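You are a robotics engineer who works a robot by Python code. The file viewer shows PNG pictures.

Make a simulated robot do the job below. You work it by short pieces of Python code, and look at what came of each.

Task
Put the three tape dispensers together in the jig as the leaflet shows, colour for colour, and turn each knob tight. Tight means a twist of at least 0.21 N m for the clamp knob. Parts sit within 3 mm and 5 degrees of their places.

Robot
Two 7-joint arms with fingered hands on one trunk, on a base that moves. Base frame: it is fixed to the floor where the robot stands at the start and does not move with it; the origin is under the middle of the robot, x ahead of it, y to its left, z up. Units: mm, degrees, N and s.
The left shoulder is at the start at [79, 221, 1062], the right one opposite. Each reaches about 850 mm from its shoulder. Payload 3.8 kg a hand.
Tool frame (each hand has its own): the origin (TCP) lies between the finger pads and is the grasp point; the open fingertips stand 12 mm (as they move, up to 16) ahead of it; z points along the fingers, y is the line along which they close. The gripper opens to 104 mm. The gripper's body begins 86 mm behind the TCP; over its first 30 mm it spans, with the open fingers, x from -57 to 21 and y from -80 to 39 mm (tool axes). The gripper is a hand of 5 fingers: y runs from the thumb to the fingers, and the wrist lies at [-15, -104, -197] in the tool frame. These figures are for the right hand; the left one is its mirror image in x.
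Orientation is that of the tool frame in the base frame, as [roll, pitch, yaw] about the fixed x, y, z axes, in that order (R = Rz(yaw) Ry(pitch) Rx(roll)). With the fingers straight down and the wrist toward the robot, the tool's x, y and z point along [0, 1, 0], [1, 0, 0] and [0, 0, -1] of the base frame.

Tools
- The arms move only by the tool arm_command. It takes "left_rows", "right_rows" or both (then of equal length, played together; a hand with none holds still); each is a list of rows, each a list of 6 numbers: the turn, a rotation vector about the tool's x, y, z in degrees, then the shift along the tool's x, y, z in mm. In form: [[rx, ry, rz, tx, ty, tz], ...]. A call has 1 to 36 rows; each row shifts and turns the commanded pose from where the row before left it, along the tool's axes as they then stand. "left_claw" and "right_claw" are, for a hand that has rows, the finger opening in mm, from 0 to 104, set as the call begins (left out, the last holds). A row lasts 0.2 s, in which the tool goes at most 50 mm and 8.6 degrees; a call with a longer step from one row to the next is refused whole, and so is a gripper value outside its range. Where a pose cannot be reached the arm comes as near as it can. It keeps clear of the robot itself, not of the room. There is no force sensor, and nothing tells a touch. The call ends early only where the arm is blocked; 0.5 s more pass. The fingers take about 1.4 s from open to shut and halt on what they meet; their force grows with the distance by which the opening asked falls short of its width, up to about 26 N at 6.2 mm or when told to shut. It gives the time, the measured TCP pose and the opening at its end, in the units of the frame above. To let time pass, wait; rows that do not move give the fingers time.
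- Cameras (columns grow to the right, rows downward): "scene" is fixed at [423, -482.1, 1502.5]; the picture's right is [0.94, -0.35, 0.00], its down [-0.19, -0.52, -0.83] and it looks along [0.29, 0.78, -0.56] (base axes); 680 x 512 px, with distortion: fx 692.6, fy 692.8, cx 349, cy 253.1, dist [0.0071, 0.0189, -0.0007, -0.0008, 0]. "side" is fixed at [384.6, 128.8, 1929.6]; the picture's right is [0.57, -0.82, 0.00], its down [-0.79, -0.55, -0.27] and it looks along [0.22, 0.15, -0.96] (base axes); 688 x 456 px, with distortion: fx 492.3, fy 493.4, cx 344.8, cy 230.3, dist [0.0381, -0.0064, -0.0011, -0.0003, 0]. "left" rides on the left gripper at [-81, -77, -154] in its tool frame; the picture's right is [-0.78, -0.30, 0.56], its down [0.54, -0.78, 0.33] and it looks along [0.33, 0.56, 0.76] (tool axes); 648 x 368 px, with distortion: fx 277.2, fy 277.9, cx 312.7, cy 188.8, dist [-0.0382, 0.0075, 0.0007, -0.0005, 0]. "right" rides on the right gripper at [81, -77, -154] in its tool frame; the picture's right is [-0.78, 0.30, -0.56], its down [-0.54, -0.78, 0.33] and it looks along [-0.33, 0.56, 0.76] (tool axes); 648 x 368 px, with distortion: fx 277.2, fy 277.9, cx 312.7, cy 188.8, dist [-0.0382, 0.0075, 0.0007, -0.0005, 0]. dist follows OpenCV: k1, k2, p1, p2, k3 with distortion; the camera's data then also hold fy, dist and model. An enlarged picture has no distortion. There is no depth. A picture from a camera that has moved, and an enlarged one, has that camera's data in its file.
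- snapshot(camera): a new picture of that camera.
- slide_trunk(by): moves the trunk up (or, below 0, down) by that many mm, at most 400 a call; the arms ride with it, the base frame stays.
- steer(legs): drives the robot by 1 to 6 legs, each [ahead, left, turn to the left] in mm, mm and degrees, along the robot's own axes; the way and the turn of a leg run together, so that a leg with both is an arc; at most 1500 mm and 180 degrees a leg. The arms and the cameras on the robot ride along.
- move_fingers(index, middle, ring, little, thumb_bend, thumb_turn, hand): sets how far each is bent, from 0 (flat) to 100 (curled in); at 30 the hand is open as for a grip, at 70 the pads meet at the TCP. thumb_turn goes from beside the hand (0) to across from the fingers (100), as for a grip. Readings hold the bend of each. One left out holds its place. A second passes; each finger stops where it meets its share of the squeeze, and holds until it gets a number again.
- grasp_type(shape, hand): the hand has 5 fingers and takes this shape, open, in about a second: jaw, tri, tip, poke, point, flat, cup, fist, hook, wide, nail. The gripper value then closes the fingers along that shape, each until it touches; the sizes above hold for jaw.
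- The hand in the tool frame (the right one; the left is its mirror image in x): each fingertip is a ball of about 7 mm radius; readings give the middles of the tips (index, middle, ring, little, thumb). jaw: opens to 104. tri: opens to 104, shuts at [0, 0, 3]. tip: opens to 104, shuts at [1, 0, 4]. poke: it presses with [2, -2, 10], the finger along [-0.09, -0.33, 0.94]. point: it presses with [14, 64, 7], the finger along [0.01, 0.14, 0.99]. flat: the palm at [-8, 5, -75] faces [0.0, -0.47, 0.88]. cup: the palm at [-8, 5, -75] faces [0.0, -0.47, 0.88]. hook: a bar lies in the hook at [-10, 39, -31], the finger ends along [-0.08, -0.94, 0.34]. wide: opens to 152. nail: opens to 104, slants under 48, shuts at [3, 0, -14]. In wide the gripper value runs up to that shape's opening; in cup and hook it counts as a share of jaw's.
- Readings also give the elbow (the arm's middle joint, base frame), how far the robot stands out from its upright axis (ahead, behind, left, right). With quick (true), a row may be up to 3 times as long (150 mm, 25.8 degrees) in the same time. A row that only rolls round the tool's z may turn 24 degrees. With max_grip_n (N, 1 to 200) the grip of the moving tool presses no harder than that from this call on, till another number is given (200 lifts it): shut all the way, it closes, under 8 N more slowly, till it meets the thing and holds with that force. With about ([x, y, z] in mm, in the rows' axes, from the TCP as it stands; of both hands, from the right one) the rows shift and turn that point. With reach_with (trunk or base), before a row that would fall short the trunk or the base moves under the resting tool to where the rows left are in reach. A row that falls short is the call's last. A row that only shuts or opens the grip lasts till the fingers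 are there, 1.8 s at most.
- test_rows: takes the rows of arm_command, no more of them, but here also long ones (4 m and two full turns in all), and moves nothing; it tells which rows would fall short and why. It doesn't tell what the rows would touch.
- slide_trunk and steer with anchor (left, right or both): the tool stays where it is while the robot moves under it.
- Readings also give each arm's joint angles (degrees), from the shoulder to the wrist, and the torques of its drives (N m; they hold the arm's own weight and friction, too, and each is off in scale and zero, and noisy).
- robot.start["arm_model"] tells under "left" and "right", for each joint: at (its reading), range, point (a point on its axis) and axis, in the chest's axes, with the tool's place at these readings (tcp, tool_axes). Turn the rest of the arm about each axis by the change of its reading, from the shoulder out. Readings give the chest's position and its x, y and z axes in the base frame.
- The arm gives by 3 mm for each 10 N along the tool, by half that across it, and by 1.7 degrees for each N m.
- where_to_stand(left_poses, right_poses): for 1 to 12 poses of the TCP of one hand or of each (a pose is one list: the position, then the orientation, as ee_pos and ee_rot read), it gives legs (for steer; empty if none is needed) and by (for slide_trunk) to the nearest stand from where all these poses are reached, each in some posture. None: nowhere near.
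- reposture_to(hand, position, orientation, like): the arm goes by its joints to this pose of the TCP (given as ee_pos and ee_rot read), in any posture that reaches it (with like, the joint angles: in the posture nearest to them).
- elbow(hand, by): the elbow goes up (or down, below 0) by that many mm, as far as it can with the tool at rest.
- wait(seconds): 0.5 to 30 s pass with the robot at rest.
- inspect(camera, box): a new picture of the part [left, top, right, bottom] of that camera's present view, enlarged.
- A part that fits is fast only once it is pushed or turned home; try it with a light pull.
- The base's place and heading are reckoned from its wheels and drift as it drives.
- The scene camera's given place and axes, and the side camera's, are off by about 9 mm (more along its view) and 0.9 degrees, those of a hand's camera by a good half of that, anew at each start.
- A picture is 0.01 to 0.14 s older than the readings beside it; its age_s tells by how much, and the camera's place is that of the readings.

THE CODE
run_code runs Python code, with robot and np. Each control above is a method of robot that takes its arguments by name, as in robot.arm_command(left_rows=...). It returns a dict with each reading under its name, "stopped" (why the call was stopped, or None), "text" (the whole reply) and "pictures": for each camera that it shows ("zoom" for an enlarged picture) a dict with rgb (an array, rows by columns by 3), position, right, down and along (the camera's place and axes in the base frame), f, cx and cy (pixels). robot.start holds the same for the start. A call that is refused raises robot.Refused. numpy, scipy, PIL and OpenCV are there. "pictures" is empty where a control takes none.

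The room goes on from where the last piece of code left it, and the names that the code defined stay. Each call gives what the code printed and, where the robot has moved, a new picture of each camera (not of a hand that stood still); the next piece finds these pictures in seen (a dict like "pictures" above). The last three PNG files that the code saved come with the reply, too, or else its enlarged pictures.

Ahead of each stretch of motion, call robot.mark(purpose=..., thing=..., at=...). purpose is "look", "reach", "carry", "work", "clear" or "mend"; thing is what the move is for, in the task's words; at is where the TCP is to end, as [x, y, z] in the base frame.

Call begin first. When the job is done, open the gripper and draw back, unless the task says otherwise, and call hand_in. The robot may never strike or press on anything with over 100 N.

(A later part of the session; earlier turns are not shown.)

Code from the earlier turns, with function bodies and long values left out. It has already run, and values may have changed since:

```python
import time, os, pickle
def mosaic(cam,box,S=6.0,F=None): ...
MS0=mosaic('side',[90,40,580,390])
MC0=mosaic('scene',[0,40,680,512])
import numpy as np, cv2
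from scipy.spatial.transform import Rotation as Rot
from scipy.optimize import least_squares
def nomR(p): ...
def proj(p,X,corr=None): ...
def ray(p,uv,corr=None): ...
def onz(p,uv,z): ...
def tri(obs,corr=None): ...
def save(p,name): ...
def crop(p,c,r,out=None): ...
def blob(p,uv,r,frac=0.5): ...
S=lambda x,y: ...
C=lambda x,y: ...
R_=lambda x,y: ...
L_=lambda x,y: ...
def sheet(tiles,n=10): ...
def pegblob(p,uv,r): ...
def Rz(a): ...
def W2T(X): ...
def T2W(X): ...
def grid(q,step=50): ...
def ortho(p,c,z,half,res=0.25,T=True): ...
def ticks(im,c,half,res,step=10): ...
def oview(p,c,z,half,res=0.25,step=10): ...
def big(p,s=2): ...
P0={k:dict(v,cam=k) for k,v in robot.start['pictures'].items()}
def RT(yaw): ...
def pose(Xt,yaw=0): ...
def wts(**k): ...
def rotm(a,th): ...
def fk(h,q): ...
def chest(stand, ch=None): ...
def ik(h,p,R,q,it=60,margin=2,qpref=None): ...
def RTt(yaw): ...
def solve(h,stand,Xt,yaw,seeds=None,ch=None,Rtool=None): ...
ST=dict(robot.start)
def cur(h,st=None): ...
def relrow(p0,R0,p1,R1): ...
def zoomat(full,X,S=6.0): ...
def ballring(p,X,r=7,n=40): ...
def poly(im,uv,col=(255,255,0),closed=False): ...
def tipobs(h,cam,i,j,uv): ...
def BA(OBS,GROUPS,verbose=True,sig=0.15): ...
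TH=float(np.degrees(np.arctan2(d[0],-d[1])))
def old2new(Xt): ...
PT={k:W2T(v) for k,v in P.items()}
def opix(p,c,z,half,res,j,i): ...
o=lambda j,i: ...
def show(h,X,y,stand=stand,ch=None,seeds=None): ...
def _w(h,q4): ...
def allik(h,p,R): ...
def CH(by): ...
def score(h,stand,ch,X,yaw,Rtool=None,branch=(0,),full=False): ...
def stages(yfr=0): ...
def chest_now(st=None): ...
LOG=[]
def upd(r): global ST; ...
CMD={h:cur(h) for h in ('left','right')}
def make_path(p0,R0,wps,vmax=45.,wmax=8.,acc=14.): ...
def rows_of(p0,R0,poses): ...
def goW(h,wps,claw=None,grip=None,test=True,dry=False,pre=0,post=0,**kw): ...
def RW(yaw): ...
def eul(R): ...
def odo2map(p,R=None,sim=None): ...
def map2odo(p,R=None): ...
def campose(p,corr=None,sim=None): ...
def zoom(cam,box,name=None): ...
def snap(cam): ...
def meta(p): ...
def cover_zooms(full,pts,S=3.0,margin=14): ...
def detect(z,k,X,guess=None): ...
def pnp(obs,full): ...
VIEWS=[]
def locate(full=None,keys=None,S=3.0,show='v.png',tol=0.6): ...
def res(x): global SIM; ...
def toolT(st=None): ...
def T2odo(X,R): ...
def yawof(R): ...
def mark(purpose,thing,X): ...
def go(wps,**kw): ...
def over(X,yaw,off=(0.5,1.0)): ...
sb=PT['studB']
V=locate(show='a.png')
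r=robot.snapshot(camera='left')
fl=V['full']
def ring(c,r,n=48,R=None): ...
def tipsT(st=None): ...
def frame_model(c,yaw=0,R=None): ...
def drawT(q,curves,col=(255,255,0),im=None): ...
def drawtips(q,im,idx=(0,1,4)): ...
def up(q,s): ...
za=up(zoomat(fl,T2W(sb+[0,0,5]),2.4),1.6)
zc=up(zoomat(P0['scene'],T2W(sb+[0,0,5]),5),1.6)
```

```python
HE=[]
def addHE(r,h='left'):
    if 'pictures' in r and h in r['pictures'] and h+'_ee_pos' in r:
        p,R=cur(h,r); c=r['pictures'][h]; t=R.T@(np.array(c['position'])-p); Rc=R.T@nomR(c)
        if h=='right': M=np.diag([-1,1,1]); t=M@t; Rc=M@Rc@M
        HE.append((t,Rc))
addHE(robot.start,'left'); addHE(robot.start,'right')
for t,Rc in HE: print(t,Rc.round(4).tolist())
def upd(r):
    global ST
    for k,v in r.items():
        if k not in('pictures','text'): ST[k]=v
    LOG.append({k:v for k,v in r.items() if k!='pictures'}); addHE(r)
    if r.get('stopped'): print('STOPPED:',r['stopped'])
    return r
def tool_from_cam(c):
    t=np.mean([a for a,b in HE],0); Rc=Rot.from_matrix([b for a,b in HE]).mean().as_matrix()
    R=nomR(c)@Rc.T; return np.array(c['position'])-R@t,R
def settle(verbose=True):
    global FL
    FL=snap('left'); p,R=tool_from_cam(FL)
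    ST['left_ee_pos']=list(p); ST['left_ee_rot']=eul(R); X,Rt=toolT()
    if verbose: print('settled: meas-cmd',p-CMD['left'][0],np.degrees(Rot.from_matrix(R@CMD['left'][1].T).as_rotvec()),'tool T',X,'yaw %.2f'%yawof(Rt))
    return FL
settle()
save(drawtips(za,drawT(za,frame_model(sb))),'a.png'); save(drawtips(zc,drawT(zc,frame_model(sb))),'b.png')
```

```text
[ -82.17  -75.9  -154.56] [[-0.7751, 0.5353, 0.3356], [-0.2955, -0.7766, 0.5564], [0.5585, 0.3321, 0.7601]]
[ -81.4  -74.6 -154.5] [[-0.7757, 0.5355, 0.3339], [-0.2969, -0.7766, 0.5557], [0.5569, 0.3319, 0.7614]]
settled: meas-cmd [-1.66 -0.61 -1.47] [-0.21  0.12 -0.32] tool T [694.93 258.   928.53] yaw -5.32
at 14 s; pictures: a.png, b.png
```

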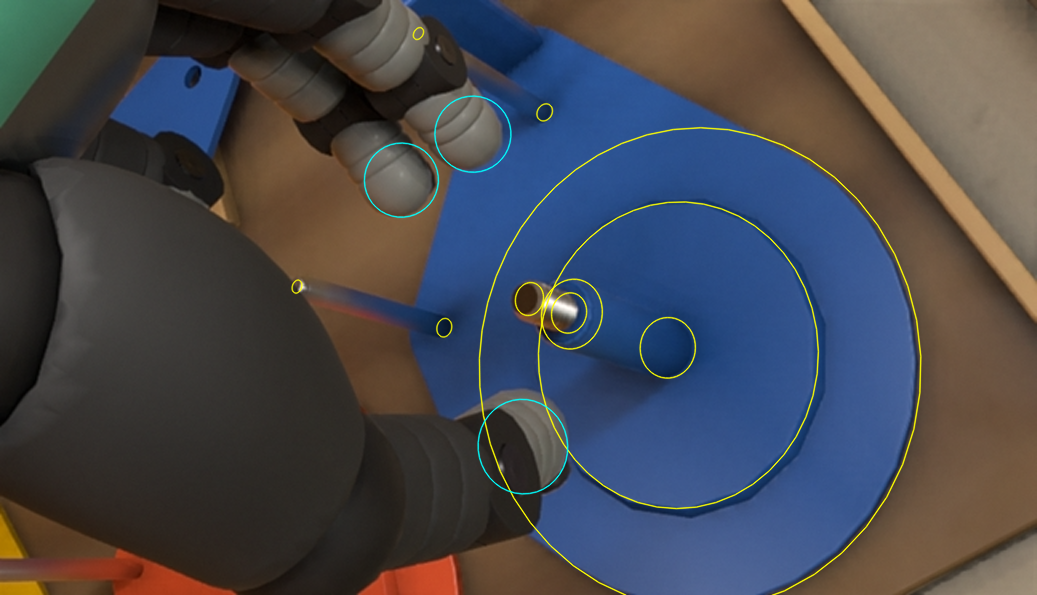

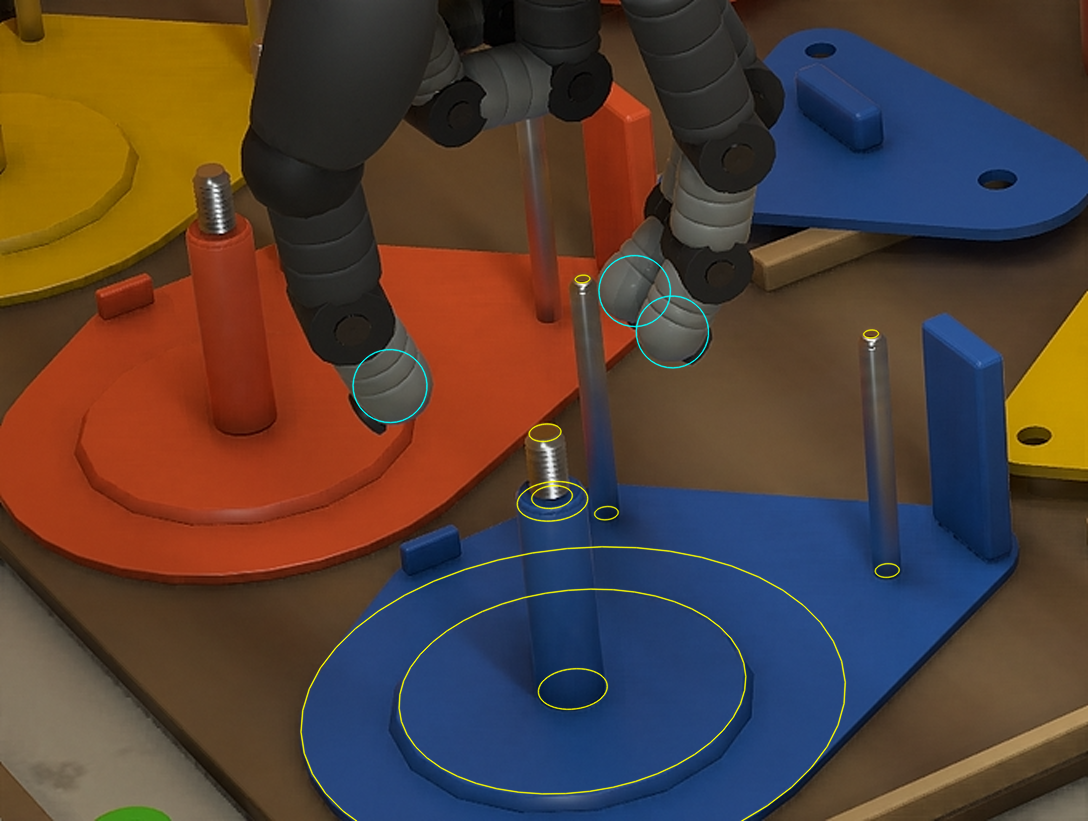

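```python
OFF=[np.zeros(3),np.eye(3)]
def settle(verbose=True,learn=True):
    global FL
    FL=snap('left'); p,R=tool_from_cam(FL); raw=cur('left')
    ST['left_ee_pos']=list(p); ST['left_ee_rot']=eul(R); X,Rt=toolT()
    d=p-CMD['left'][0]; dR=R@CMD['left'][1].T
    if learn: OFF[0]=d; OFF[1]=dR
    if verbose: print('settled: cam-cmd',d,np.degrees(Rot.from_matrix(dR).as_rotvec()),'read-cam',raw[0]-p,'| tool T',X,'yaw %.2f'%yawof(Rt),'tilt',Rt[:2,2]*57.3)
    return FL
def go(wps,learn=True,**kw):
    W=[]
    for w in wps:
        X,o=w[0],w[1]; R=RTt(o) if np.ndim(o)==0 else o
        p,R=T2odo(X,R); W.append((p-OFF[0],OFF[1].T@R,w[2] if len(w)>2 else 0,w[3] if len(w)>3 else None))
    r=goW('left',W,**kw)
    if r is not None:
        print('   elbowT',np.round(W2T(odo2map(r['left_elbow'])))); settle(learn=learn)
    return r
def grip(claw,force=None,n=1,learn=False):
    a=dict(left_rows=[[0.]*6]*n,left_claw=float(claw))
    if force: a['max_grip_n']=float(force)
    r=upd(robot.arm_command(**a)); print('gap',r['left_finger_gap'],'tips',r['left_fingertips'][:2],r['left_fingertips'][4],'t',r['time_s']); settle(learn=learn)
    return r
settle()
go([(over((sb[0],sb[1],879),-5),-5,0,25)])
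def look(X,curves=(),S=(2.4,5),names=('a.png','b.png'),tips=True,cams=('left','scene'),u=1.6):
    out=[]
    for cam,s,nm in zip(cams,S,names):
        z=up(zoomat(FL if cam=='left' else P0[cam],T2W(X),s),u); im=drawT(z,curves)
        if tips: drawtips(z,im)
        save(im,nm); out.append(z)
    return out
za,zc=look(sb+[0,0,-20],frame_model(sb))
print(len(HE),[h[0] for h in HE])
```

```text
settled: cam-cmd [-1.66 -0.61 -1.47] [-0.21  0.12 -0.32] read-cam [0. 0. 0.] | tool T [694.93 258.   928.53] yaw -5.32 tilt [-0.17 -0.16]
rows 4 t 14.9 meas-cmd [-0.6   0.41 -0.46] [ 0.11  0.08 -0.23] gap 39.4 q [-33.0, 50.2, 12.9, 115.9, 26.4, -51.6, 38.5] elbow [170.7, 517.6, 1141.0]
   elbowT [ 315.  447. 1139.]
settled: cam-cmd [-3.43 -0.17 -0.35] [-0.05  0.15 -0.18] read-cam [ 2.83  0.58 -0.11] | tool T [695.11 259.03 880.12] yaw -4.86 tilt [0.01 0.16]
2 [array([ -82.17,  -75.9 , -154.56]), array([ -81.4,  -74.6, -154.5])]
at 15 s; pictures: scene, left, side, a.png, b.png
```

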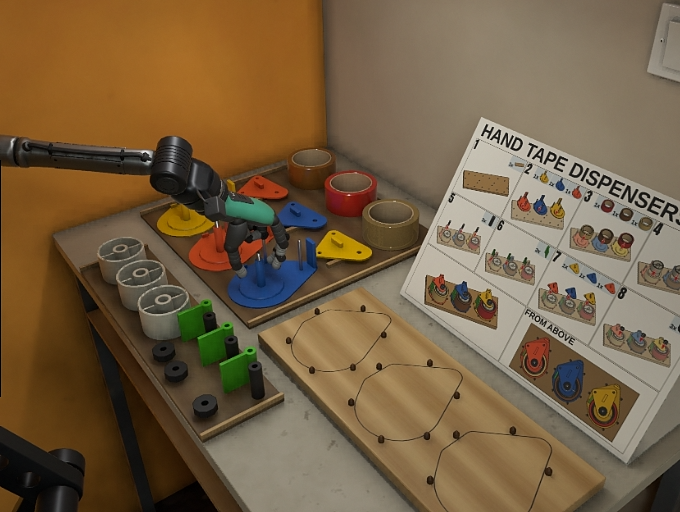

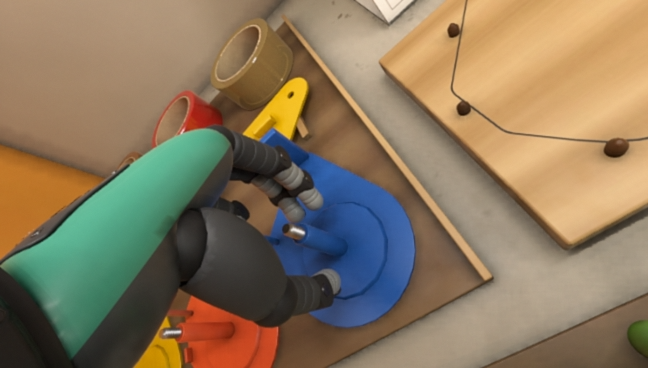

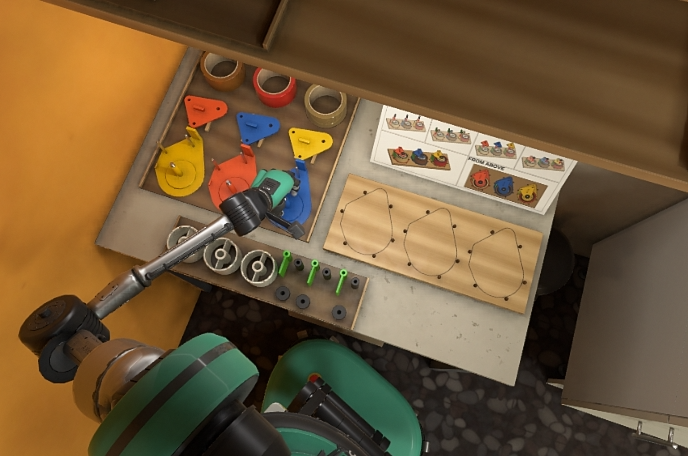

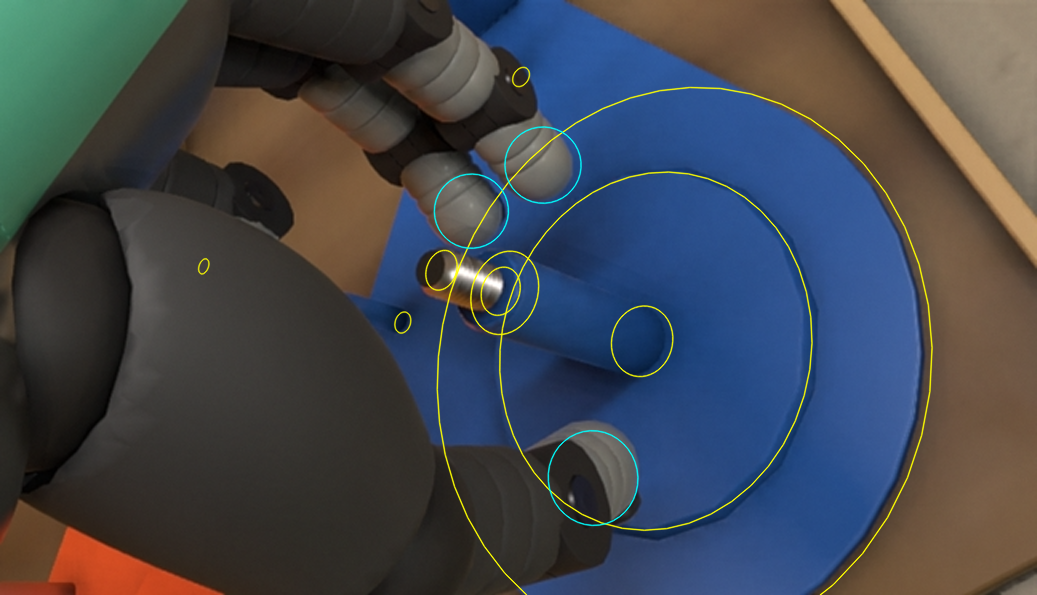

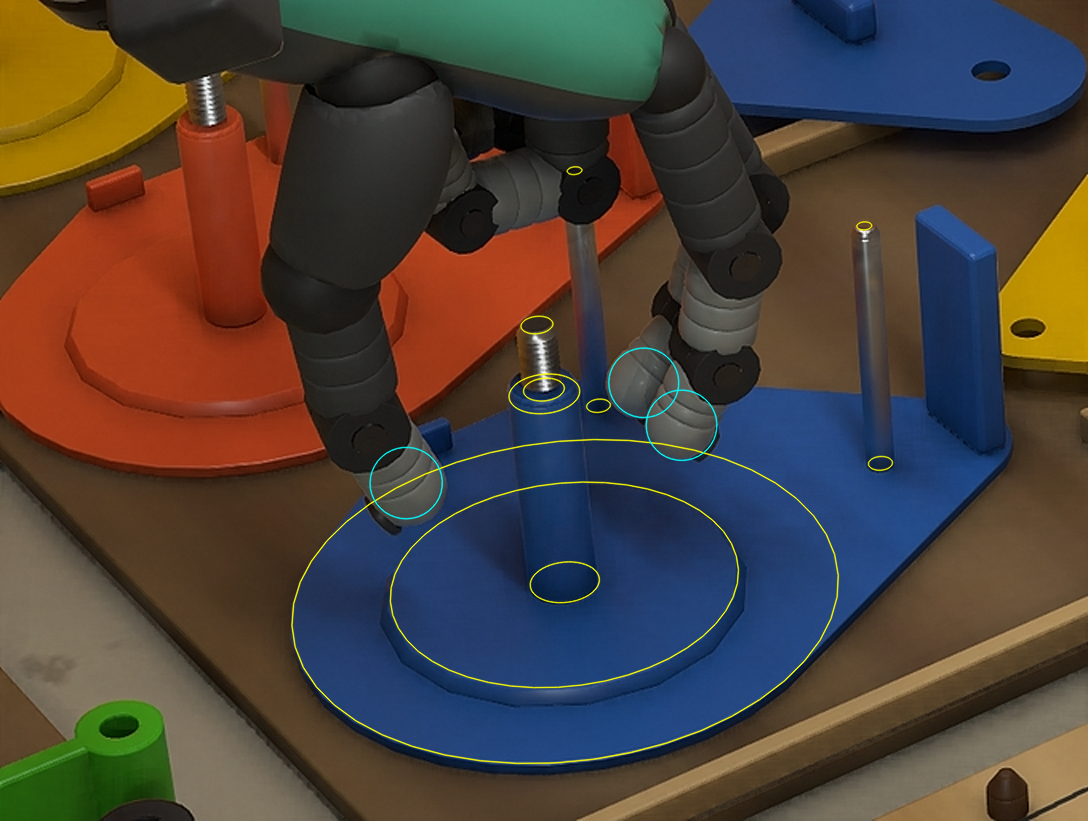

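```python
OFF[0]=np.array([-2.6,-0.4,-0.8]); OFF[1]=Rot.from_rotvec(np.radians([-0.05,0.1,-0.3])).as_matrix()
r=grip(0)
za,zc=look(sb+[0,0,-20],frame_model(sb))
```

```text
gap 4.7 tips [[-8.8, 5.3, 2.5], [7.8, 10.6, 4.2]] [-1.0, -10.3, 2.3] t 17.0
settled: cam-cmd [-3.6  -0.22 -0.01] [ 0.05  0.07 -0.18] read-cam [ 2.9   0.63 -0.15] | tool T [694.93 259.04 880.46] yaw -4.86 tilt [0.12 0.23]
at 17 s; pictures: scene, left, side, a.png, b.png
```

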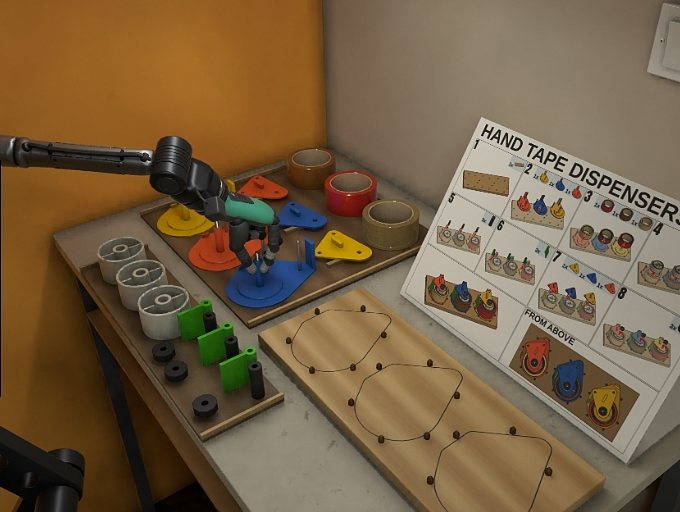

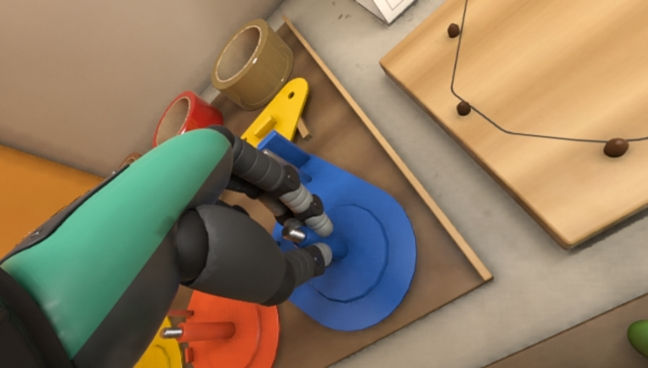

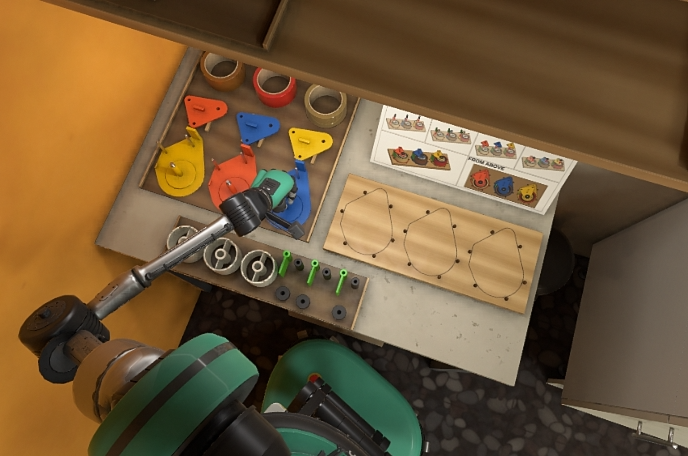

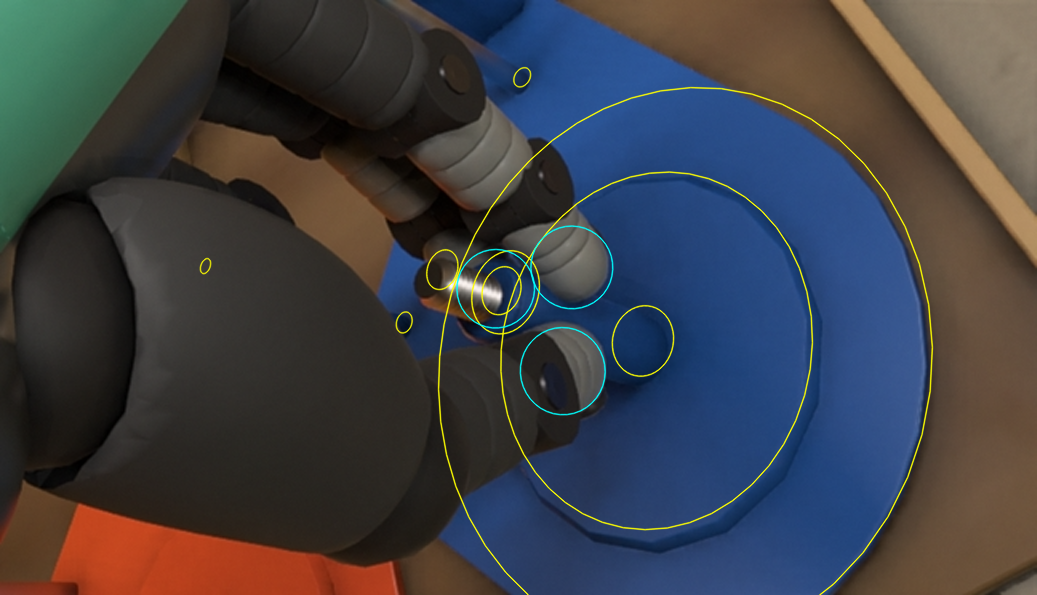

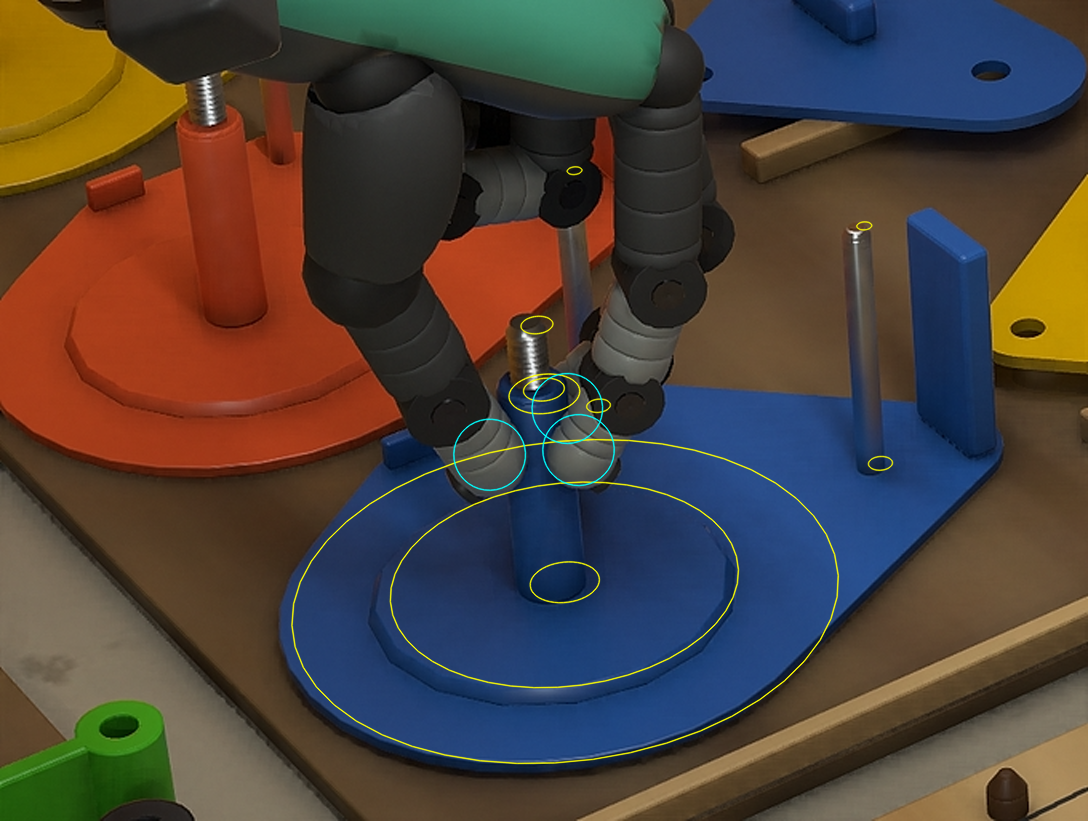

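```python
from scipy.ndimage import map_coordinates, gaussian_filter1d
from scipy.spatial import ConvexHull
NEST={1:np.array([696.8,63.0,848.6]),2:np.array([696.8,-87.45,848.6]),3:np.array([696.8,-237.85,848.6])}
# outline of the nests (dark line), polar trace
def trace(p,c,z,r0):
    th=np.radians(np.arange(0,360,2.)); rs=np.arange(-6,6,0.1); out=[]
    g=cv2.GaussianBlur(p['rgb'][...,0].astype(np.float32),(0,0),0.8)
    for t,r in zip(th,r0(th)):
        X=np.c_[c[0]+(r+rs)*np.cos(t),c[1]+(r+rs)*np.sin(t),rs*0+z]; uv=proj(p,T2W(X)); v=map_coordinates(g,[uv[:,1],uv[:,0]],order=1)
        w=np.clip((np.median(v)+v.min())/2-v,0,None); 
        out.append(r+(w*rs).sum()/w.sum() if (w>0).sum()<22 else np.nan)
    return th,np.array(out)
def hull_of(circs,n=64):
    pts=np.vstack([ring((x,y,0),r,n+1)[:-1,:2] for x,y,r in circs]); return pts[ConvexHull(pts).vertices]
def polar(H):
    def f(th):
        d=np.c_[np.cos(th),np.sin(th)]; A=H; B=np.roll(H,-1,0); n=np.c_[(B-A)[:,1],-(B-A)[:,0]]; o=(n*A).sum(1); k=d@n.T
        return np.where(k>1e-9,o/np.maximum(k,1e-9),1e9).min(1)
    return f
circ=[(0,0,55.2),(92,0,14.3),(39.8,54.6,11.7),(0,60.3,5)]
for n in (1,2,3):
    th,r=trace(MS0,NEST[n],848.6,polar(hull_of(circ))); ok=np.isfinite(r); pts=np.c_[r*np.cos(th),r*np.sin(th)][ok]
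    def res(x):
        H=hull_of([(0,0,x[2]),(x[3],x[4],x[5]),(x[6],x[7],x[8]),(x[9],x[10],5)]); q=pts-x[:2]
        return np.linalg.norm(q,axis=1)-polar(H)(np.arctan2(q[:,1],q[:,0]))
    s=least_squares(res,[0,0,55.2,92,0,14.3,39.8,54.6,11.7,0,60.3],loss='soft_l1',f_scale=0.1); print(n,s.x,np.median(np.abs(s.fun)))
# jig top height from two cameras
for z in (847.6,848.1,848.6,849.1):
    a=trace(MS0,NEST[2],z,polar(hull_of(circ)))[1]; b=trace(MC0,NEST[2],z,polar(hull_of(circ)))[1]; print(z,np.nanmedian(np.abs(a-b)))
```

```text
1 [ 0.39  0.02 55.19 89.8  -0.13 16.13 39.32 54.14 12.72 -2.57 60.29] 0.037936337674082665
2 [ 0.41 -0.17 55.23 89.86 -0.09 16.14 39.45 54.3  12.61 -2.52 60.28] 0.04300302472887907
3 [ 0.26 -0.63 55.23 89.87  0.02 16.17 39.68 54.71 12.35 -2.56 60.39] 0.04646527837494929
847.6 2.0520701571514692
848.1 1.735195476436182
848.6 1.3378690924821584
849.1 0.9699367107993737
at 17 s; pictures: none, as the robot has not moved
```

```python
circ=[(0,0,55.2),(89.85,0,16.15),(39.5,54.4,12.55),(-2.55,60.3,5)]
for z in (849.6,850,850.3,850.6,851):
    a=trace(MS0,NEST[2],z,polar(hull_of(circ)))[1]; b=trace(MC0,NEST[2],z,polar(hull_of(circ)))[1]; print(z,np.nanmedian(np.abs(a-b)))
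qa=crop(MC0,(640*3,600*3),400,1200); im=qa['rgb'].copy()
for k in ('peg14','peg13','peg15','peg10','peg12'):
    X=PT[k].copy()
    for z,col in ((848.6,(255,255,0)),(850.3,(0,255,255))): poly(im,proj(qa,T2W(ring((X[0],X[1],z),4))),col)
save(im,'a.png')
```

```text
849.6 0.6628111840896906
850 0.3635258002204864
850.3 0.20631347925719723
850.6 0.11337343148665724
851 0.2976035095875851
at 17 s; pictures: a.png
```

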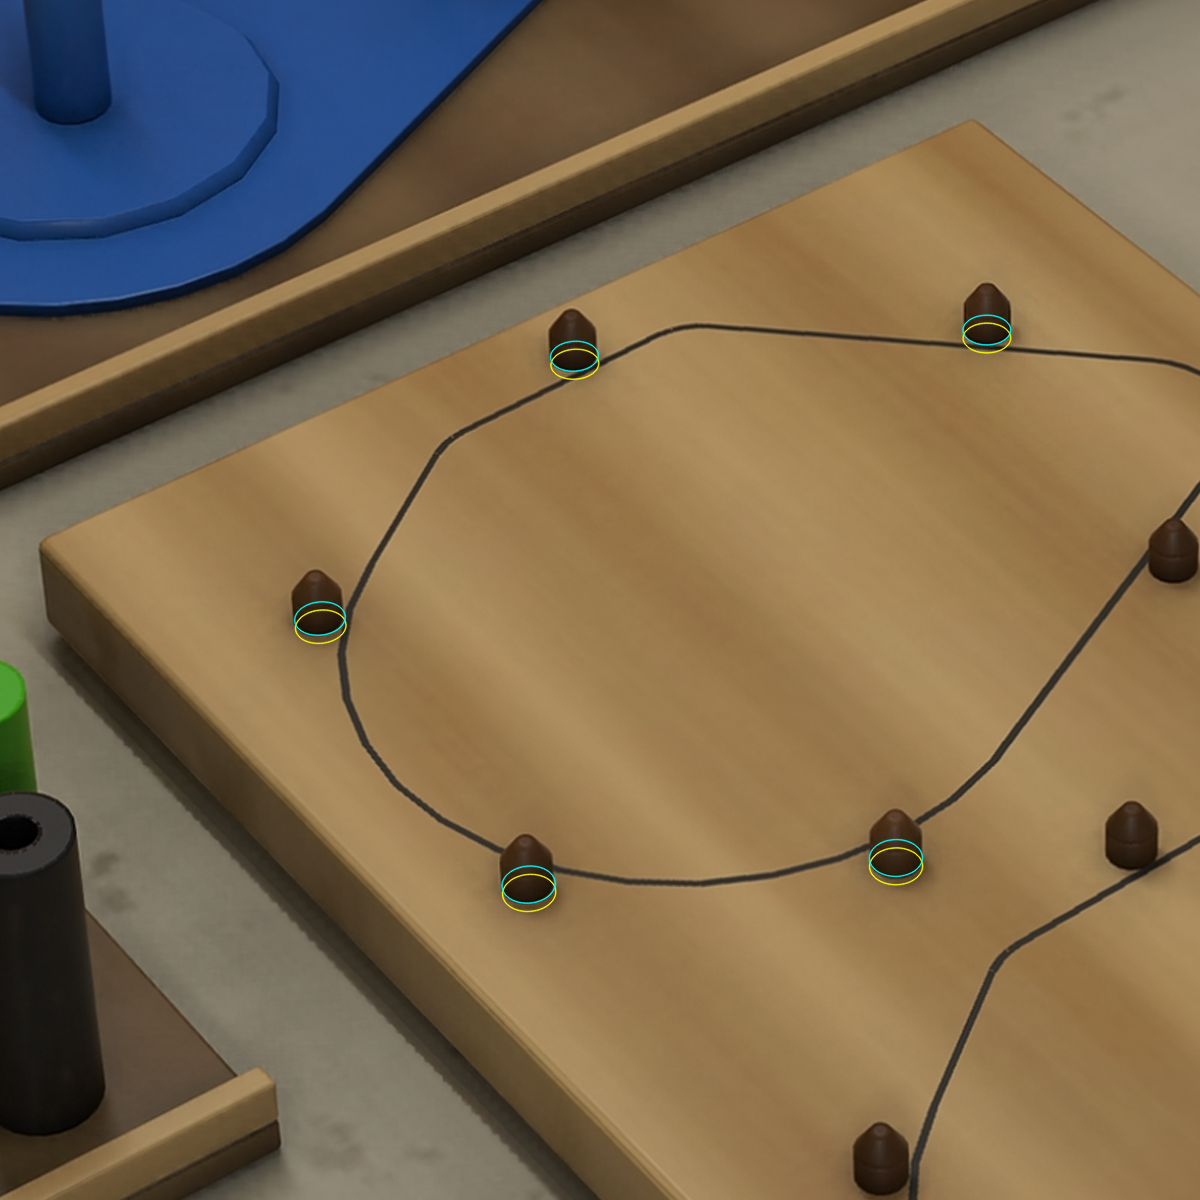

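```python
open('fit.py','w').write('''
import itertools
from scipy.ndimage import map_coordinates, gaussian_filter1d, maximum_filter1d
def resample(H,step):
    A=np.asarray(H,float); B=np.roll(A,-1,0); L=np.linalg.norm(B-A,axis=1); s=np.r_[0,np.cumsum(L)]
    n=max(12,int(s[-1]/step)); t=(np.arange(n)+0.5)*s[-1]/n; i=np.searchsorted(s,t)-1
    T=(B-A)[i]/L[i,None]; return A[i]+T*(t-s[i])[:,None],T
def circle(x,y,r,n=48):
    a=np.arange(n)*2*np.pi/n; return np.c_[x+r*np.cos(a),y+r*np.sin(a)]
def rect(x0,x1,y0,y1): return np.array([[x0,y0],[x1,y0],[x1,y1],[x0,y1]],float)
def prism(H,z0,z1,top='far',bot=True,side=True,solid=True,step=3.,w=1.):
    return dict(k='prism',H=np.asarray(H,float),z0=z0,z1=z1,top=top,bot=bot,side=side,solid=solid,step=step,w=w)
def loop(H,z,step=2.,ridge=False,w=1.): return dict(k='loop',H=np.asarray(H,float),z=z,step=step,ridge=ridge,w=w)
def obj(prims,t,yaw=0.): return dict(prims=prims,t=np.array(t,float),R=Rz(yaw))
def camT(p):
    R,t=campose(p); return Rz(TH).T@R,W2T(t)
def samples(o,C):
    c=o['R'].T@(C-o['t']); X=[];T=[];G=[];W=[]
    def add(x,t,g,w):
        if len(x): X.append(x);T.append(t);G.append(np.full(len(x),g));W.append(np.full(len(x),w))
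    for m in o['prims']:
        if m['w']<=0: continue
        p,t=resample(m['H'],m['step']); t3=np.c_[t,0*t[:,0]]
        if m['k']=='loop': add(np.c_[p,np.full(len(p),m['z'])],t3,m['ridge'],m['w']); continue
        n=np.c_[t[:,1],-t[:,0]]; d=c[:2]-p; f=(n*d).sum(1)/np.linalg.norm(d,axis=1)
        if m['top']:
            k=f<-0.1 if m['top']=='far' else np.ones(len(p),bool)
            add(np.c_[p,np.full(len(p),m['z1'])][k],t3[k],False,m['w'])
        if m['bot']: k=f>0.15; add(np.c_[p,np.full(len(p),m['z0'])][k],t3[k],False,m['w'])
        if m['side'] and m['z1']-m['z0']>5:
            d=m['H']-c[:2]; dm=d.mean(0); a=np.arctan2(dm[0]*d[:,1]-dm[1]*d[:,0],d@dm)
            if a.max()-a.min()<2.6:
                zz=np.arange(m['z0']+2,m['z1']-1.4,2.)
                for i in (a.argmin(),a.argmax()): add(np.c_[np.tile(m['H'][i],(len(zz),1)),zz],np.tile([0,0,1.],(len(zz),1)),False,m['w'])
    if not X: return np.zeros((0,3)),np.zeros((0,3)),np.zeros(0,bool),np.zeros(0)
    return np.vstack(X)@o['R'].T+o['t'],np.vstack(T)@o['R'].T,np.concatenate(G),np.concatenate(W)
def hidden(X,C,objs,caps,own):
    hid=np.zeros(len(X),bool)
    if not len(X): return hid
    for name,o in objs.items():
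        x=(X-o['t'])@o['R']; c=o['R'].T@(C-o['t']); d=c-x; L=np.linalg.norm(d,axis=1); d=d/L[:,None]
        for m in o['prims']:
            if m['k']!='prism' or not m['solid']: continue
            g=-0.35 if name==own else 1.0
            A=m['H']; B=np.roll(A,-1,0); n=np.c_[(B-A)[:,1],-(B-A)[:,0]]; n/=np.linalg.norm(n,axis=1,keepdims=True)
            N=np.vstack([np.c_[n,0*n[:,0]],[[0,0,1],[0,0,-1]]]); off=np.r_[(n*A).sum(1)+g,m['z1']-0.35,-m['z0']-0.35]
            den=d@N.T; num=off-x@N.T; tt=num/np.where(np.abs(den)<1e-9,1e-9,den)
            t0=np.where(den<0,tt,-1e9).max(1); t1=np.where(den>=0,tt,1e9).min(1)
            hid|=(t1>np.maximum(t0,0.3))
    d=C-X; L=np.linalg.norm(d,axis=1); d=d/L[:,None]
    for s,r in caps:
        v=s-X; a=np.clip((v*d).sum(1),0,L); hid|=np.linalg.norm(v-d*a[:,None],axis=1)<r
    return hid
def handcaps(X,R,tips):
    out=[]
    def chain(pts,rs):
        for a,b,ra,rb in zip(pts[:-1],pts[1:],rs[:-1],rs[1:]):
            for s in np.linspace(0,1,5): out.append((X+R@(np.array(a)*(1-s)+np.array(b)*s),ra*(1-s)+rb*s))
    for i in range(4):
        t=np.array(tips[i]); k=np.array([-8+17*i,24,-72.])
        if t[2]>-35:
            f=np.clip((60-t[1])/52,-0.5,1.1); chain([t,t+[0,3+9*f,-13+3*f],t+[0,-5+26*f,-36+2*f],k],[8.5,10,11,12])
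        else: chain([t,t+[0,15,5],t+[0,35,3],k],[9,10,11,12])
    t=np.array(tips[4]); f=np.clip((t[1]+60)/52,-0.5,1.1)
    chain([t,t+[0,-1-8*f,-13+3*f],t+[0,5-30*f,-42+4*f],[0,-33,-80.]],[9,11,15,22])
    chain([[5,10,-85.],[10,-40,-120.],[15,-104,-197.],[15,-104,-240.]],[30,40,45,55]); chain([[30,10,-85.],[35,-40,-120.]],[30,35])
    return out
def lab(p):
    if '_lab' not in p:
        im=np.asarray(p['rgb']).astype(np.float32)/255
        p['_lab']=cv2.GaussianBlur(cv2.cvtColor(im**0.8,cv2.COLOR_RGB2LAB),(0,0),0.8); p['_ok']=cv2.erode((im.max(2)>0).astype(np.uint8),np.ones((7,7),np.uint8))
    return p['_lab']
def projT(p,X): return proj(p,T2W(X))
DS=0.1
def profiles(p,X,T,G,L):
    R,C=camT(p); c=(X-C)@R; uv=projT(p,X); t=projT(p,X+0.1*T)-uv; t/=np.maximum(np.linalg.norm(t,axis=1,keepdims=True),1e-9); n=np.c_[t[:,1],-t[:,0]]
    sc=p['f']/c[:,2]; s=np.arange(-L,L+1e-6,DS); im=lab(p); h,w=im.shape[:2]
    acc=0; ok=c[:,2]>30
    for a in (-0.6,0,0.6):
        q=uv[:,None,:]+(n[:,None,:]*s[None,:,None]+t[:,None,:]*a)*sc[:,None,None]; q=q.astype(np.float32)
        acc=acc+cv2.remap(im,q[...,0],q[...,1],cv2.INTER_LINEAR,borderMode=cv2.BORDER_REPLICATE)/3
        ok&=cv2.remap(p['_ok'],q[...,0],q[...,1],cv2.INTER_NEAREST,borderValue=0).min(1)>0
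    g=np.linalg.norm(gaussian_filter1d(acc,1.5,axis=1,order=1),axis=2)/DS
    if G.any(): g[G]=np.clip(gaussian_filter1d(acc[G][...,0],3.5,axis=1,order=2),0,None)/DS**2*0.4
    Jx=(n[:,0:1]*(R[:,0]-R[:,2]*(c[:,0:1]/c[:,2:3]))+n[:,1:2]*(R[:,1]-R[:,2]*(c[:,1:2]/c[:,2:3])))
    return s,g,Jx,ok
def gather(views,objs,use,caps,L):
    out=[]
    for vi,p in enumerate(views):
        R,C=camT(p)
        for name in use:
            X,T,G,W=samples(objs[name],C)
            if not len(X): continue
            c=(X-C)@R; k=c[:,2]>30; uv=projT(p,X); h,w=p['rgb'].shape[:2]; k&=(uv[:,0]>4)&(uv[:,1]>4)&(uv[:,0]<w-4)&(uv[:,1]<h-4)
            X,T,G,W=X[k],T[k],G[k],W[k]
            k=~hidden(X,C,objs,caps,name); X,T,G,W=X[k],T[k],G[k],W[k]
            if not len(X): continue
            s,g,Jx,ok=profiles(p,X,T,G,L)
            if ok.any(): out.append(dict(v=vi,name=name,X=X[ok],W=W[ok],g=g[ok],Jx=Jx[ok],s=s,C=C))
    return out
def edgefit(views,objs,use,free,caps=(),cam=None,search=2.5,yawsearch=0,verbose=True,thr=4.,levels=(1.0,0.7,0.5,0.4),camsearch=False):
    """free: {name: sigma(6): rot xyz in deg, shift xyz}; cam: sigma(6) of the hand camera's own error"""
    names=list(free); npar=6*len(names)+(6 if cam is not None else 0); tot=np.zeros(npar)
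    sig=np.concatenate([np.array(free[n],float) for n in names]+([np.array(cam,float)] if cam is not None else [])); sig=np.maximum(sig,1e-4)
    hv=[p for p in views if p['cam']=='left']; Q=Rz(TH)
    def jac(D):
        Js=[]
        for d in D:
            J=np.zeros((len(d['X']),npar))
            if d['name'] in names:
                i=names.index(d['name']); J[:,6*i:6*i+3]=np.cross(d['X']-objs[d['name']]['t'],d['Jx'])*np.pi/180; J[:,6*i+3:6*i+6]=d['Jx']
            if cam is not None and views[d['v']]['cam']=='left':
                J[:,-6:-3]=-np.cross(d['X']-d['C'],d['Jx'])*np.pi/180; J[:,-3:]=-d['Jx']
            Js.append(J)
        return np.vstack(Js)
    def apply(x):
        for i,n in enumerate(names):
            o=objs[n]; o['R']=Rot.from_rotvec(np.radians(x[6*i:6*i+3])).as_matrix()@o['R']; o['t']=o['t']+x[6*i+3:6*i+6]
        if cam is not None:
            for p in hv: p['own']=(p['own'] if p.get('own') is not None else np.zeros(6))+np.r_[Q@x[-6:-3],Q@x[-3:]]
    if search:
        L=search*1.6+1+yawsearch*1.2; D=gather(views,objs,use,caps,L); J=jac(D); g=np.vstack([d['g'] for d in D]); W=np.concatenate([d['W'] for d in D])
        g=gaussian_filter1d(np.tanh(g/(3*thr)),2.0,axis=1); g=g-g.mean(1,keepdims=True); x=np.zeros(npar)
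        blocks=([(npar-6,True)] if cam is not None and (camsearch or not names) else [])+[(6*i,False) for i in range(len(names))]
        for b,iscam in blocks:
            k=np.abs(J[:,b:b+6]).sum(1)>0
            if iscam and names: k&=np.abs(J[:,:b]).sum(1)==0
            if not k.any(): continue
            ax=np.arange(-search,search+0.01,0.4); zs=ax if sig[b+5]>0.6 else [0]; ys=np.arange(-yawsearch,yawsearch+0.01,0.4) if (yawsearch and not iscam and sig[b+2]>0.3) else [0]
            grid=np.array(list(itertools.product(ys,ax,ax,zs))); best=(-1e9,None); Jk=J[k]; gk=g[k]; base=Jk@x; ar=np.arange(k.sum())[None,:]
            for ch in np.array_split(grid,max(1,len(grid)//1500)):
                idx=np.clip(np.round((ch@Jk[:,b+2:b+6].T+base+L)/DS).astype(int),0,gk.shape[1]-1)
                scv=(gk[ar,idx]*W[k]).sum(1)-0.5*((ch/sig[b+2:b+6])**2).sum(1)*max(1,k.sum()*0.01); j=scv.argmax()
                if scv[j]>best[0]: best=(scv[j],ch[j])
            x[b+2:b+6]=best[1]
        apply(x); tot+=x
    for lv in levels:
        L=max(1.2,lv*2.2); D=gather(views,objs,use,caps,L); J=jac(D); g=np.vstack([d['g'] for d in D]); s=D[0]['s']; W=np.concatenate([d['W'] for d in D])
        pk=(g>=maximum_filter1d(g,5,axis=1)); pk[:,:2]=False; pk[:,-2:]=False
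        sc=np.where(pk,np.sqrt(g)*np.exp(-0.5*(s/lv)**2),0); i=np.clip(sc.argmax(1),1,len(s)-2); ar=np.arange(len(i))
        a,b,c=g[ar,i-1],g[ar,i],g[ar,i+1]; d=s[i]+DS*np.clip(0.5*(a-c)/np.minimum(a-2*b+c,-1e-6),-1,1)
        w=W*np.clip((b-thr*0.6)/(thr*2),0,1)*(sc.max(1)>0); x=np.zeros(npar)
        for it in range(8):
            r=d-J@x; ww=w/(1+(r/(lv*0.5))**2)**2/0.5**2
            H=J.T@(J*ww[:,None])+np.diag(1/sig**2); x=np.linalg.solve(H,J.T@(ww*d)-tot/sig**2)
        apply(x); tot+=x
    r=d-J@x; inl=(w>0.3)&(np.abs(r)<0.45); sd=np.sqrt(np.diag(np.linalg.inv(H))); o=0; info=[]
    for dd in D:
        n=len(dd['X']); dd['inl']=inl[o:o+n]; o+=n
        if dd['name'] in names: info.append('%s/%s %d of %d'%(views[dd['v']]['cam'],dd['name'],dd['inl'].sum(),n))
    if verbose:
        print('fit: inliers %d of %d rms %.2f;'%(inl.sum(),len(inl),np.sqrt((r[inl]**2).mean())),'; '.join(info))
        for i,n in enumerate(names):
            ob=objs[n]; print('  ',n,'t',ob['t'],'yaw %.2f'%np.degrees(np.arctan2(ob['R'][1,0],ob['R'][0,0])),'lean',ob['R'][:2,2]*57.3,'moved',tot[6*i:6*i+6],'sd',sd[6*i:6*i+6])
        if cam is not None: print('   cam',tot[-6:],'sd',sd[-6:])
    return D
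def showfit(views,objs,use,caps,D=None,names=('a.png','b.png','c.png'),at=None,r=None,out=700):
    ims=[]
    for vi,p in enumerate(views):
        R,C=camT(p); q=p
        if at is not None:
            c=(np.array(at)-C)@R; q=crop({k:v for k,v in p.items() if k[0]!='_'},projT(p,np.array(at,float)),int(r*p['f']/c[2]),out)
        im=np.asarray(q['rgb']).astype(np.uint8).copy()
        for dd in D:
            if dd['v']!=vi: continue
            for u,k in zip(projT(q,dd['X']),dd['inl']): cv2.circle(im,(int(round(u[0]*8)),int(round(u[1]*8))),8,(255,255,0) if k else (255,0,255),-1,cv2.LINE_AA,3)
        ims.append(im)
    if at is not None: save(np.hstack(ims),names[0])
    else:
        for im,nm in zip(ims,names): save(im,nm)
''')
exec(open('fit.py').read())
def meta(p): return {k:v for k,v in p.items() if k!='rgb' and k[0]!='_'}
OUT=hull_of(circ,32)
def m_frame(pt=2.8):
    return [prism(OUT-0,0,pt,side=False,step=4),prism(circle(0,0,6.95),pt+3.2,52.6,top=None,bot=False),prism(circle(0,0,3.95),53,67,top=None,bot=False,w=0.5),
            prism(circle(75.7,0,2.5),pt,60.5,top=None,bot=False,w=0.7),prism(circle(39.8,54.6,2.5),pt,60.5,top=None,bot=False,w=0.7),prism(rect(94.6,100.6,-10.4,10.4),pt,52,top='far',bot=False,w=0.3)]
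for zb in (834.7,835.5,836.3):
    O={'B':obj(m_frame(838.2-zb),(697.7,258.5,zb))}
    D=edgefit([MS0,MC0],O,['B'],{'B':[0.01,0.01,1,1,1,0.01]},search=0)
showfit([MS0,MC0],O,['B'],(),D,at=(725,270,860),r=90,out=900)
```

```text
fit: inliers 317 of 602 rms 0.20; side/B 163 of 292; scene/B 154 of 310
   B t [697.67 258.8  834.7 ] yaw -0.64 lean [0. 0.] moved [-0.    0.   -0.64 -0.03  0.3   0.  ] sd [0.01 0.01 0.08 0.08 0.09 0.01]
fit: inliers 334 of 610 rms 0.16; side/B 161 of 295; scene/B 173 of 315
   B t [697.41 258.54 835.5 ] yaw 0.12 lean [0. 0.] moved [-0.    0.    0.12 -0.29  0.04 -0.  ] sd [0.01 0.01 0.08 0.08 0.09 0.01]
fit: inliers 338 of 616 rms 0.18; side/B 183 of 298; scene/B 155 of 318
   B t [697.37 258.48 836.3 ] yaw -0.62 lean [0. 0.] moved [-0.    0.   -0.62 -0.33 -0.02 -0.  ] sd [0.01 0.01 0.07 0.07 0.08 0.01]
at 17 s; pictures: a.png
```

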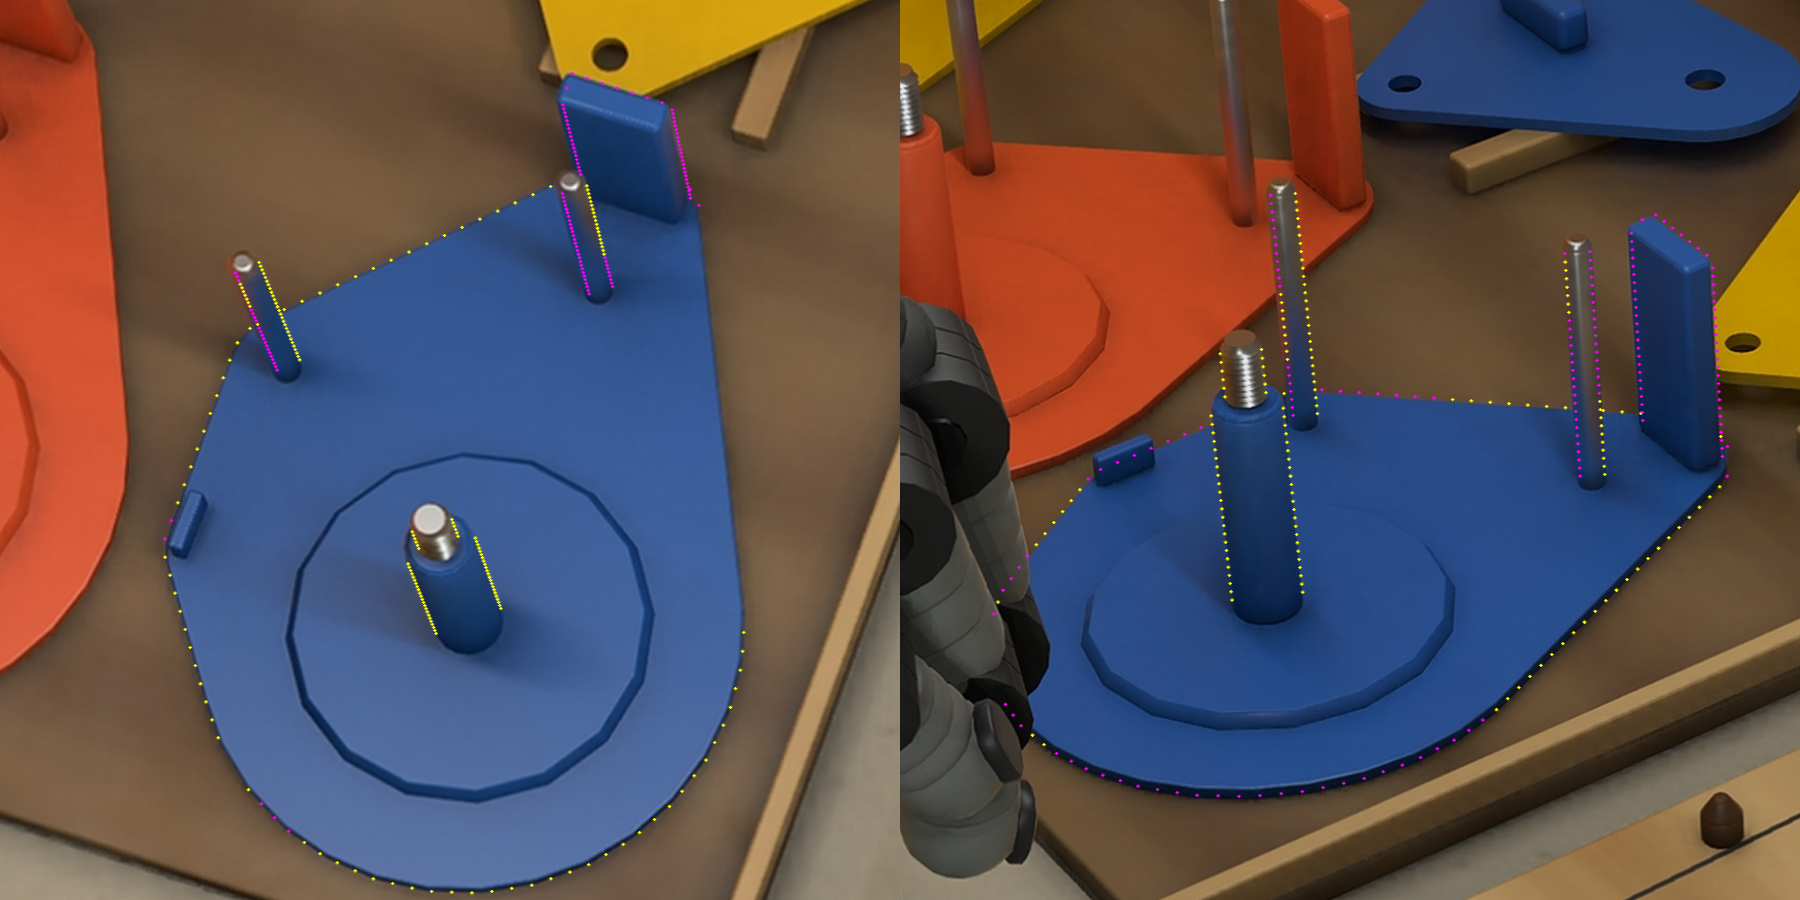

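```python
def escore(views,objs,use,caps=(),sg=0.2):
    D=gather(views,objs,use,caps,0.8); g=np.vstack([d['g'] for d in D]); s=D[0]['s']; k=np.exp(-0.5*(s/sg)**2); k/=k.sum()
    return (np.sqrt(g)@k).mean()
def shapefit(views,build,par,steps,rounds=2,caps=()):
    for rd in range(rounds):
        for k,st in steps.items():
            c=par[k]+np.array([-3,-2,-1,0,1,2,3])*st/(1+rd); v=[]
            for x in c:
                O,use=build(dict(par,**{k:x})); v.append(escore(views,O,use,caps))
            i=int(np.argmax(v)); x=c[i]
            if 0<i<6: x+=(c[1]-c[0])*0.5*(v[i-1]-v[i+1])/(v[i-1]-2*v[i]+v[i+1])
            par[k]=round(float(x),2)
    print(par,round(max(v),2)); return par
def m_frame(p):
    H=hull_of([(x,y,r+p['dr']) for x,y,r in circ],32); pt=p['pt']
    return [prism(H,0,pt,side=False,step=4),prism(circle(0,0,p['ra']),pt+3.2,pt+49.5,top=None,bot=False),prism(circle(0,0,3.95),pt+50.5,pt+64,top=None,bot=False,w=0.5),
            prism(circle(p['ru'],0,p['rp']),pt,pt+57.5,top=None,bot=False,w=0.7),prism(circle(p['fu'],p['fv'],p['rp']),pt,pt+57.5,top=None,bot=False,w=0.7),
            prism(rect(p['p0'],p['p1'],-p['pw'],p['pw']),pt,pt+p['ph'],top='far',bot=False,w=0.5),prism(rect(-4.6,7.3,58.2,62.2),pt,pt+6,w=0)]
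pf=dict(dr=0,pt=2.5,zt=838.2,ra=6.95,ru=75.7,fu=39.8,fv=54.6,rp=3.0,p0=94.6,p1=100.4,pw=10.2,ph=49.3,bu=697.55,bv=258.5,yu=691.85,yv=523.8,ru0=692.0,rv0=389.3)
def bf(p):
    z=p['zt']-p['pt']; m=m_frame(p)
    return {'B':obj(m,(p['bu'],p['bv'],z)),'Y':obj(m,(p['yu'],p['yv'],z)),'R':obj(m,(p['ru0'],p['rv0'],z))},['B','Y','R']
t=time.time()
pf=shapefit([MS0,MC0],bf,pf,dict(rp=.1,dr=.15,bu=.15,bv=.15,yu=.15,yv=.15,ru0=.15,rv0=.15,zt=.2,pt=.2,ra=.1,ru=.15,fu=.15,fv=.15,p0=.2,p1=.2,pw=.2,ph=.3),rounds=2); print(time.time()-t)
```

```text
{'dr': -0.39, 'pt': 2.72, 'zt': 837.95, 'ra': 6.93, 'ru': 75.99, 'fu': 39.99, 'fv': 54.63, 'rp': 2.96, 'p0': 94.16, 'p1': 100.79, 'pw': 10.29, 'ph': 49.55, 'bu': 697.46, 'bv': 258.39, 'yu': 691.59, 'yv': 524.18, 'ru0': 691.8, 'rv0': 389.26} 4.18
23.062498092651367
at 17 s; pictures: none, as the robot has not moved
```

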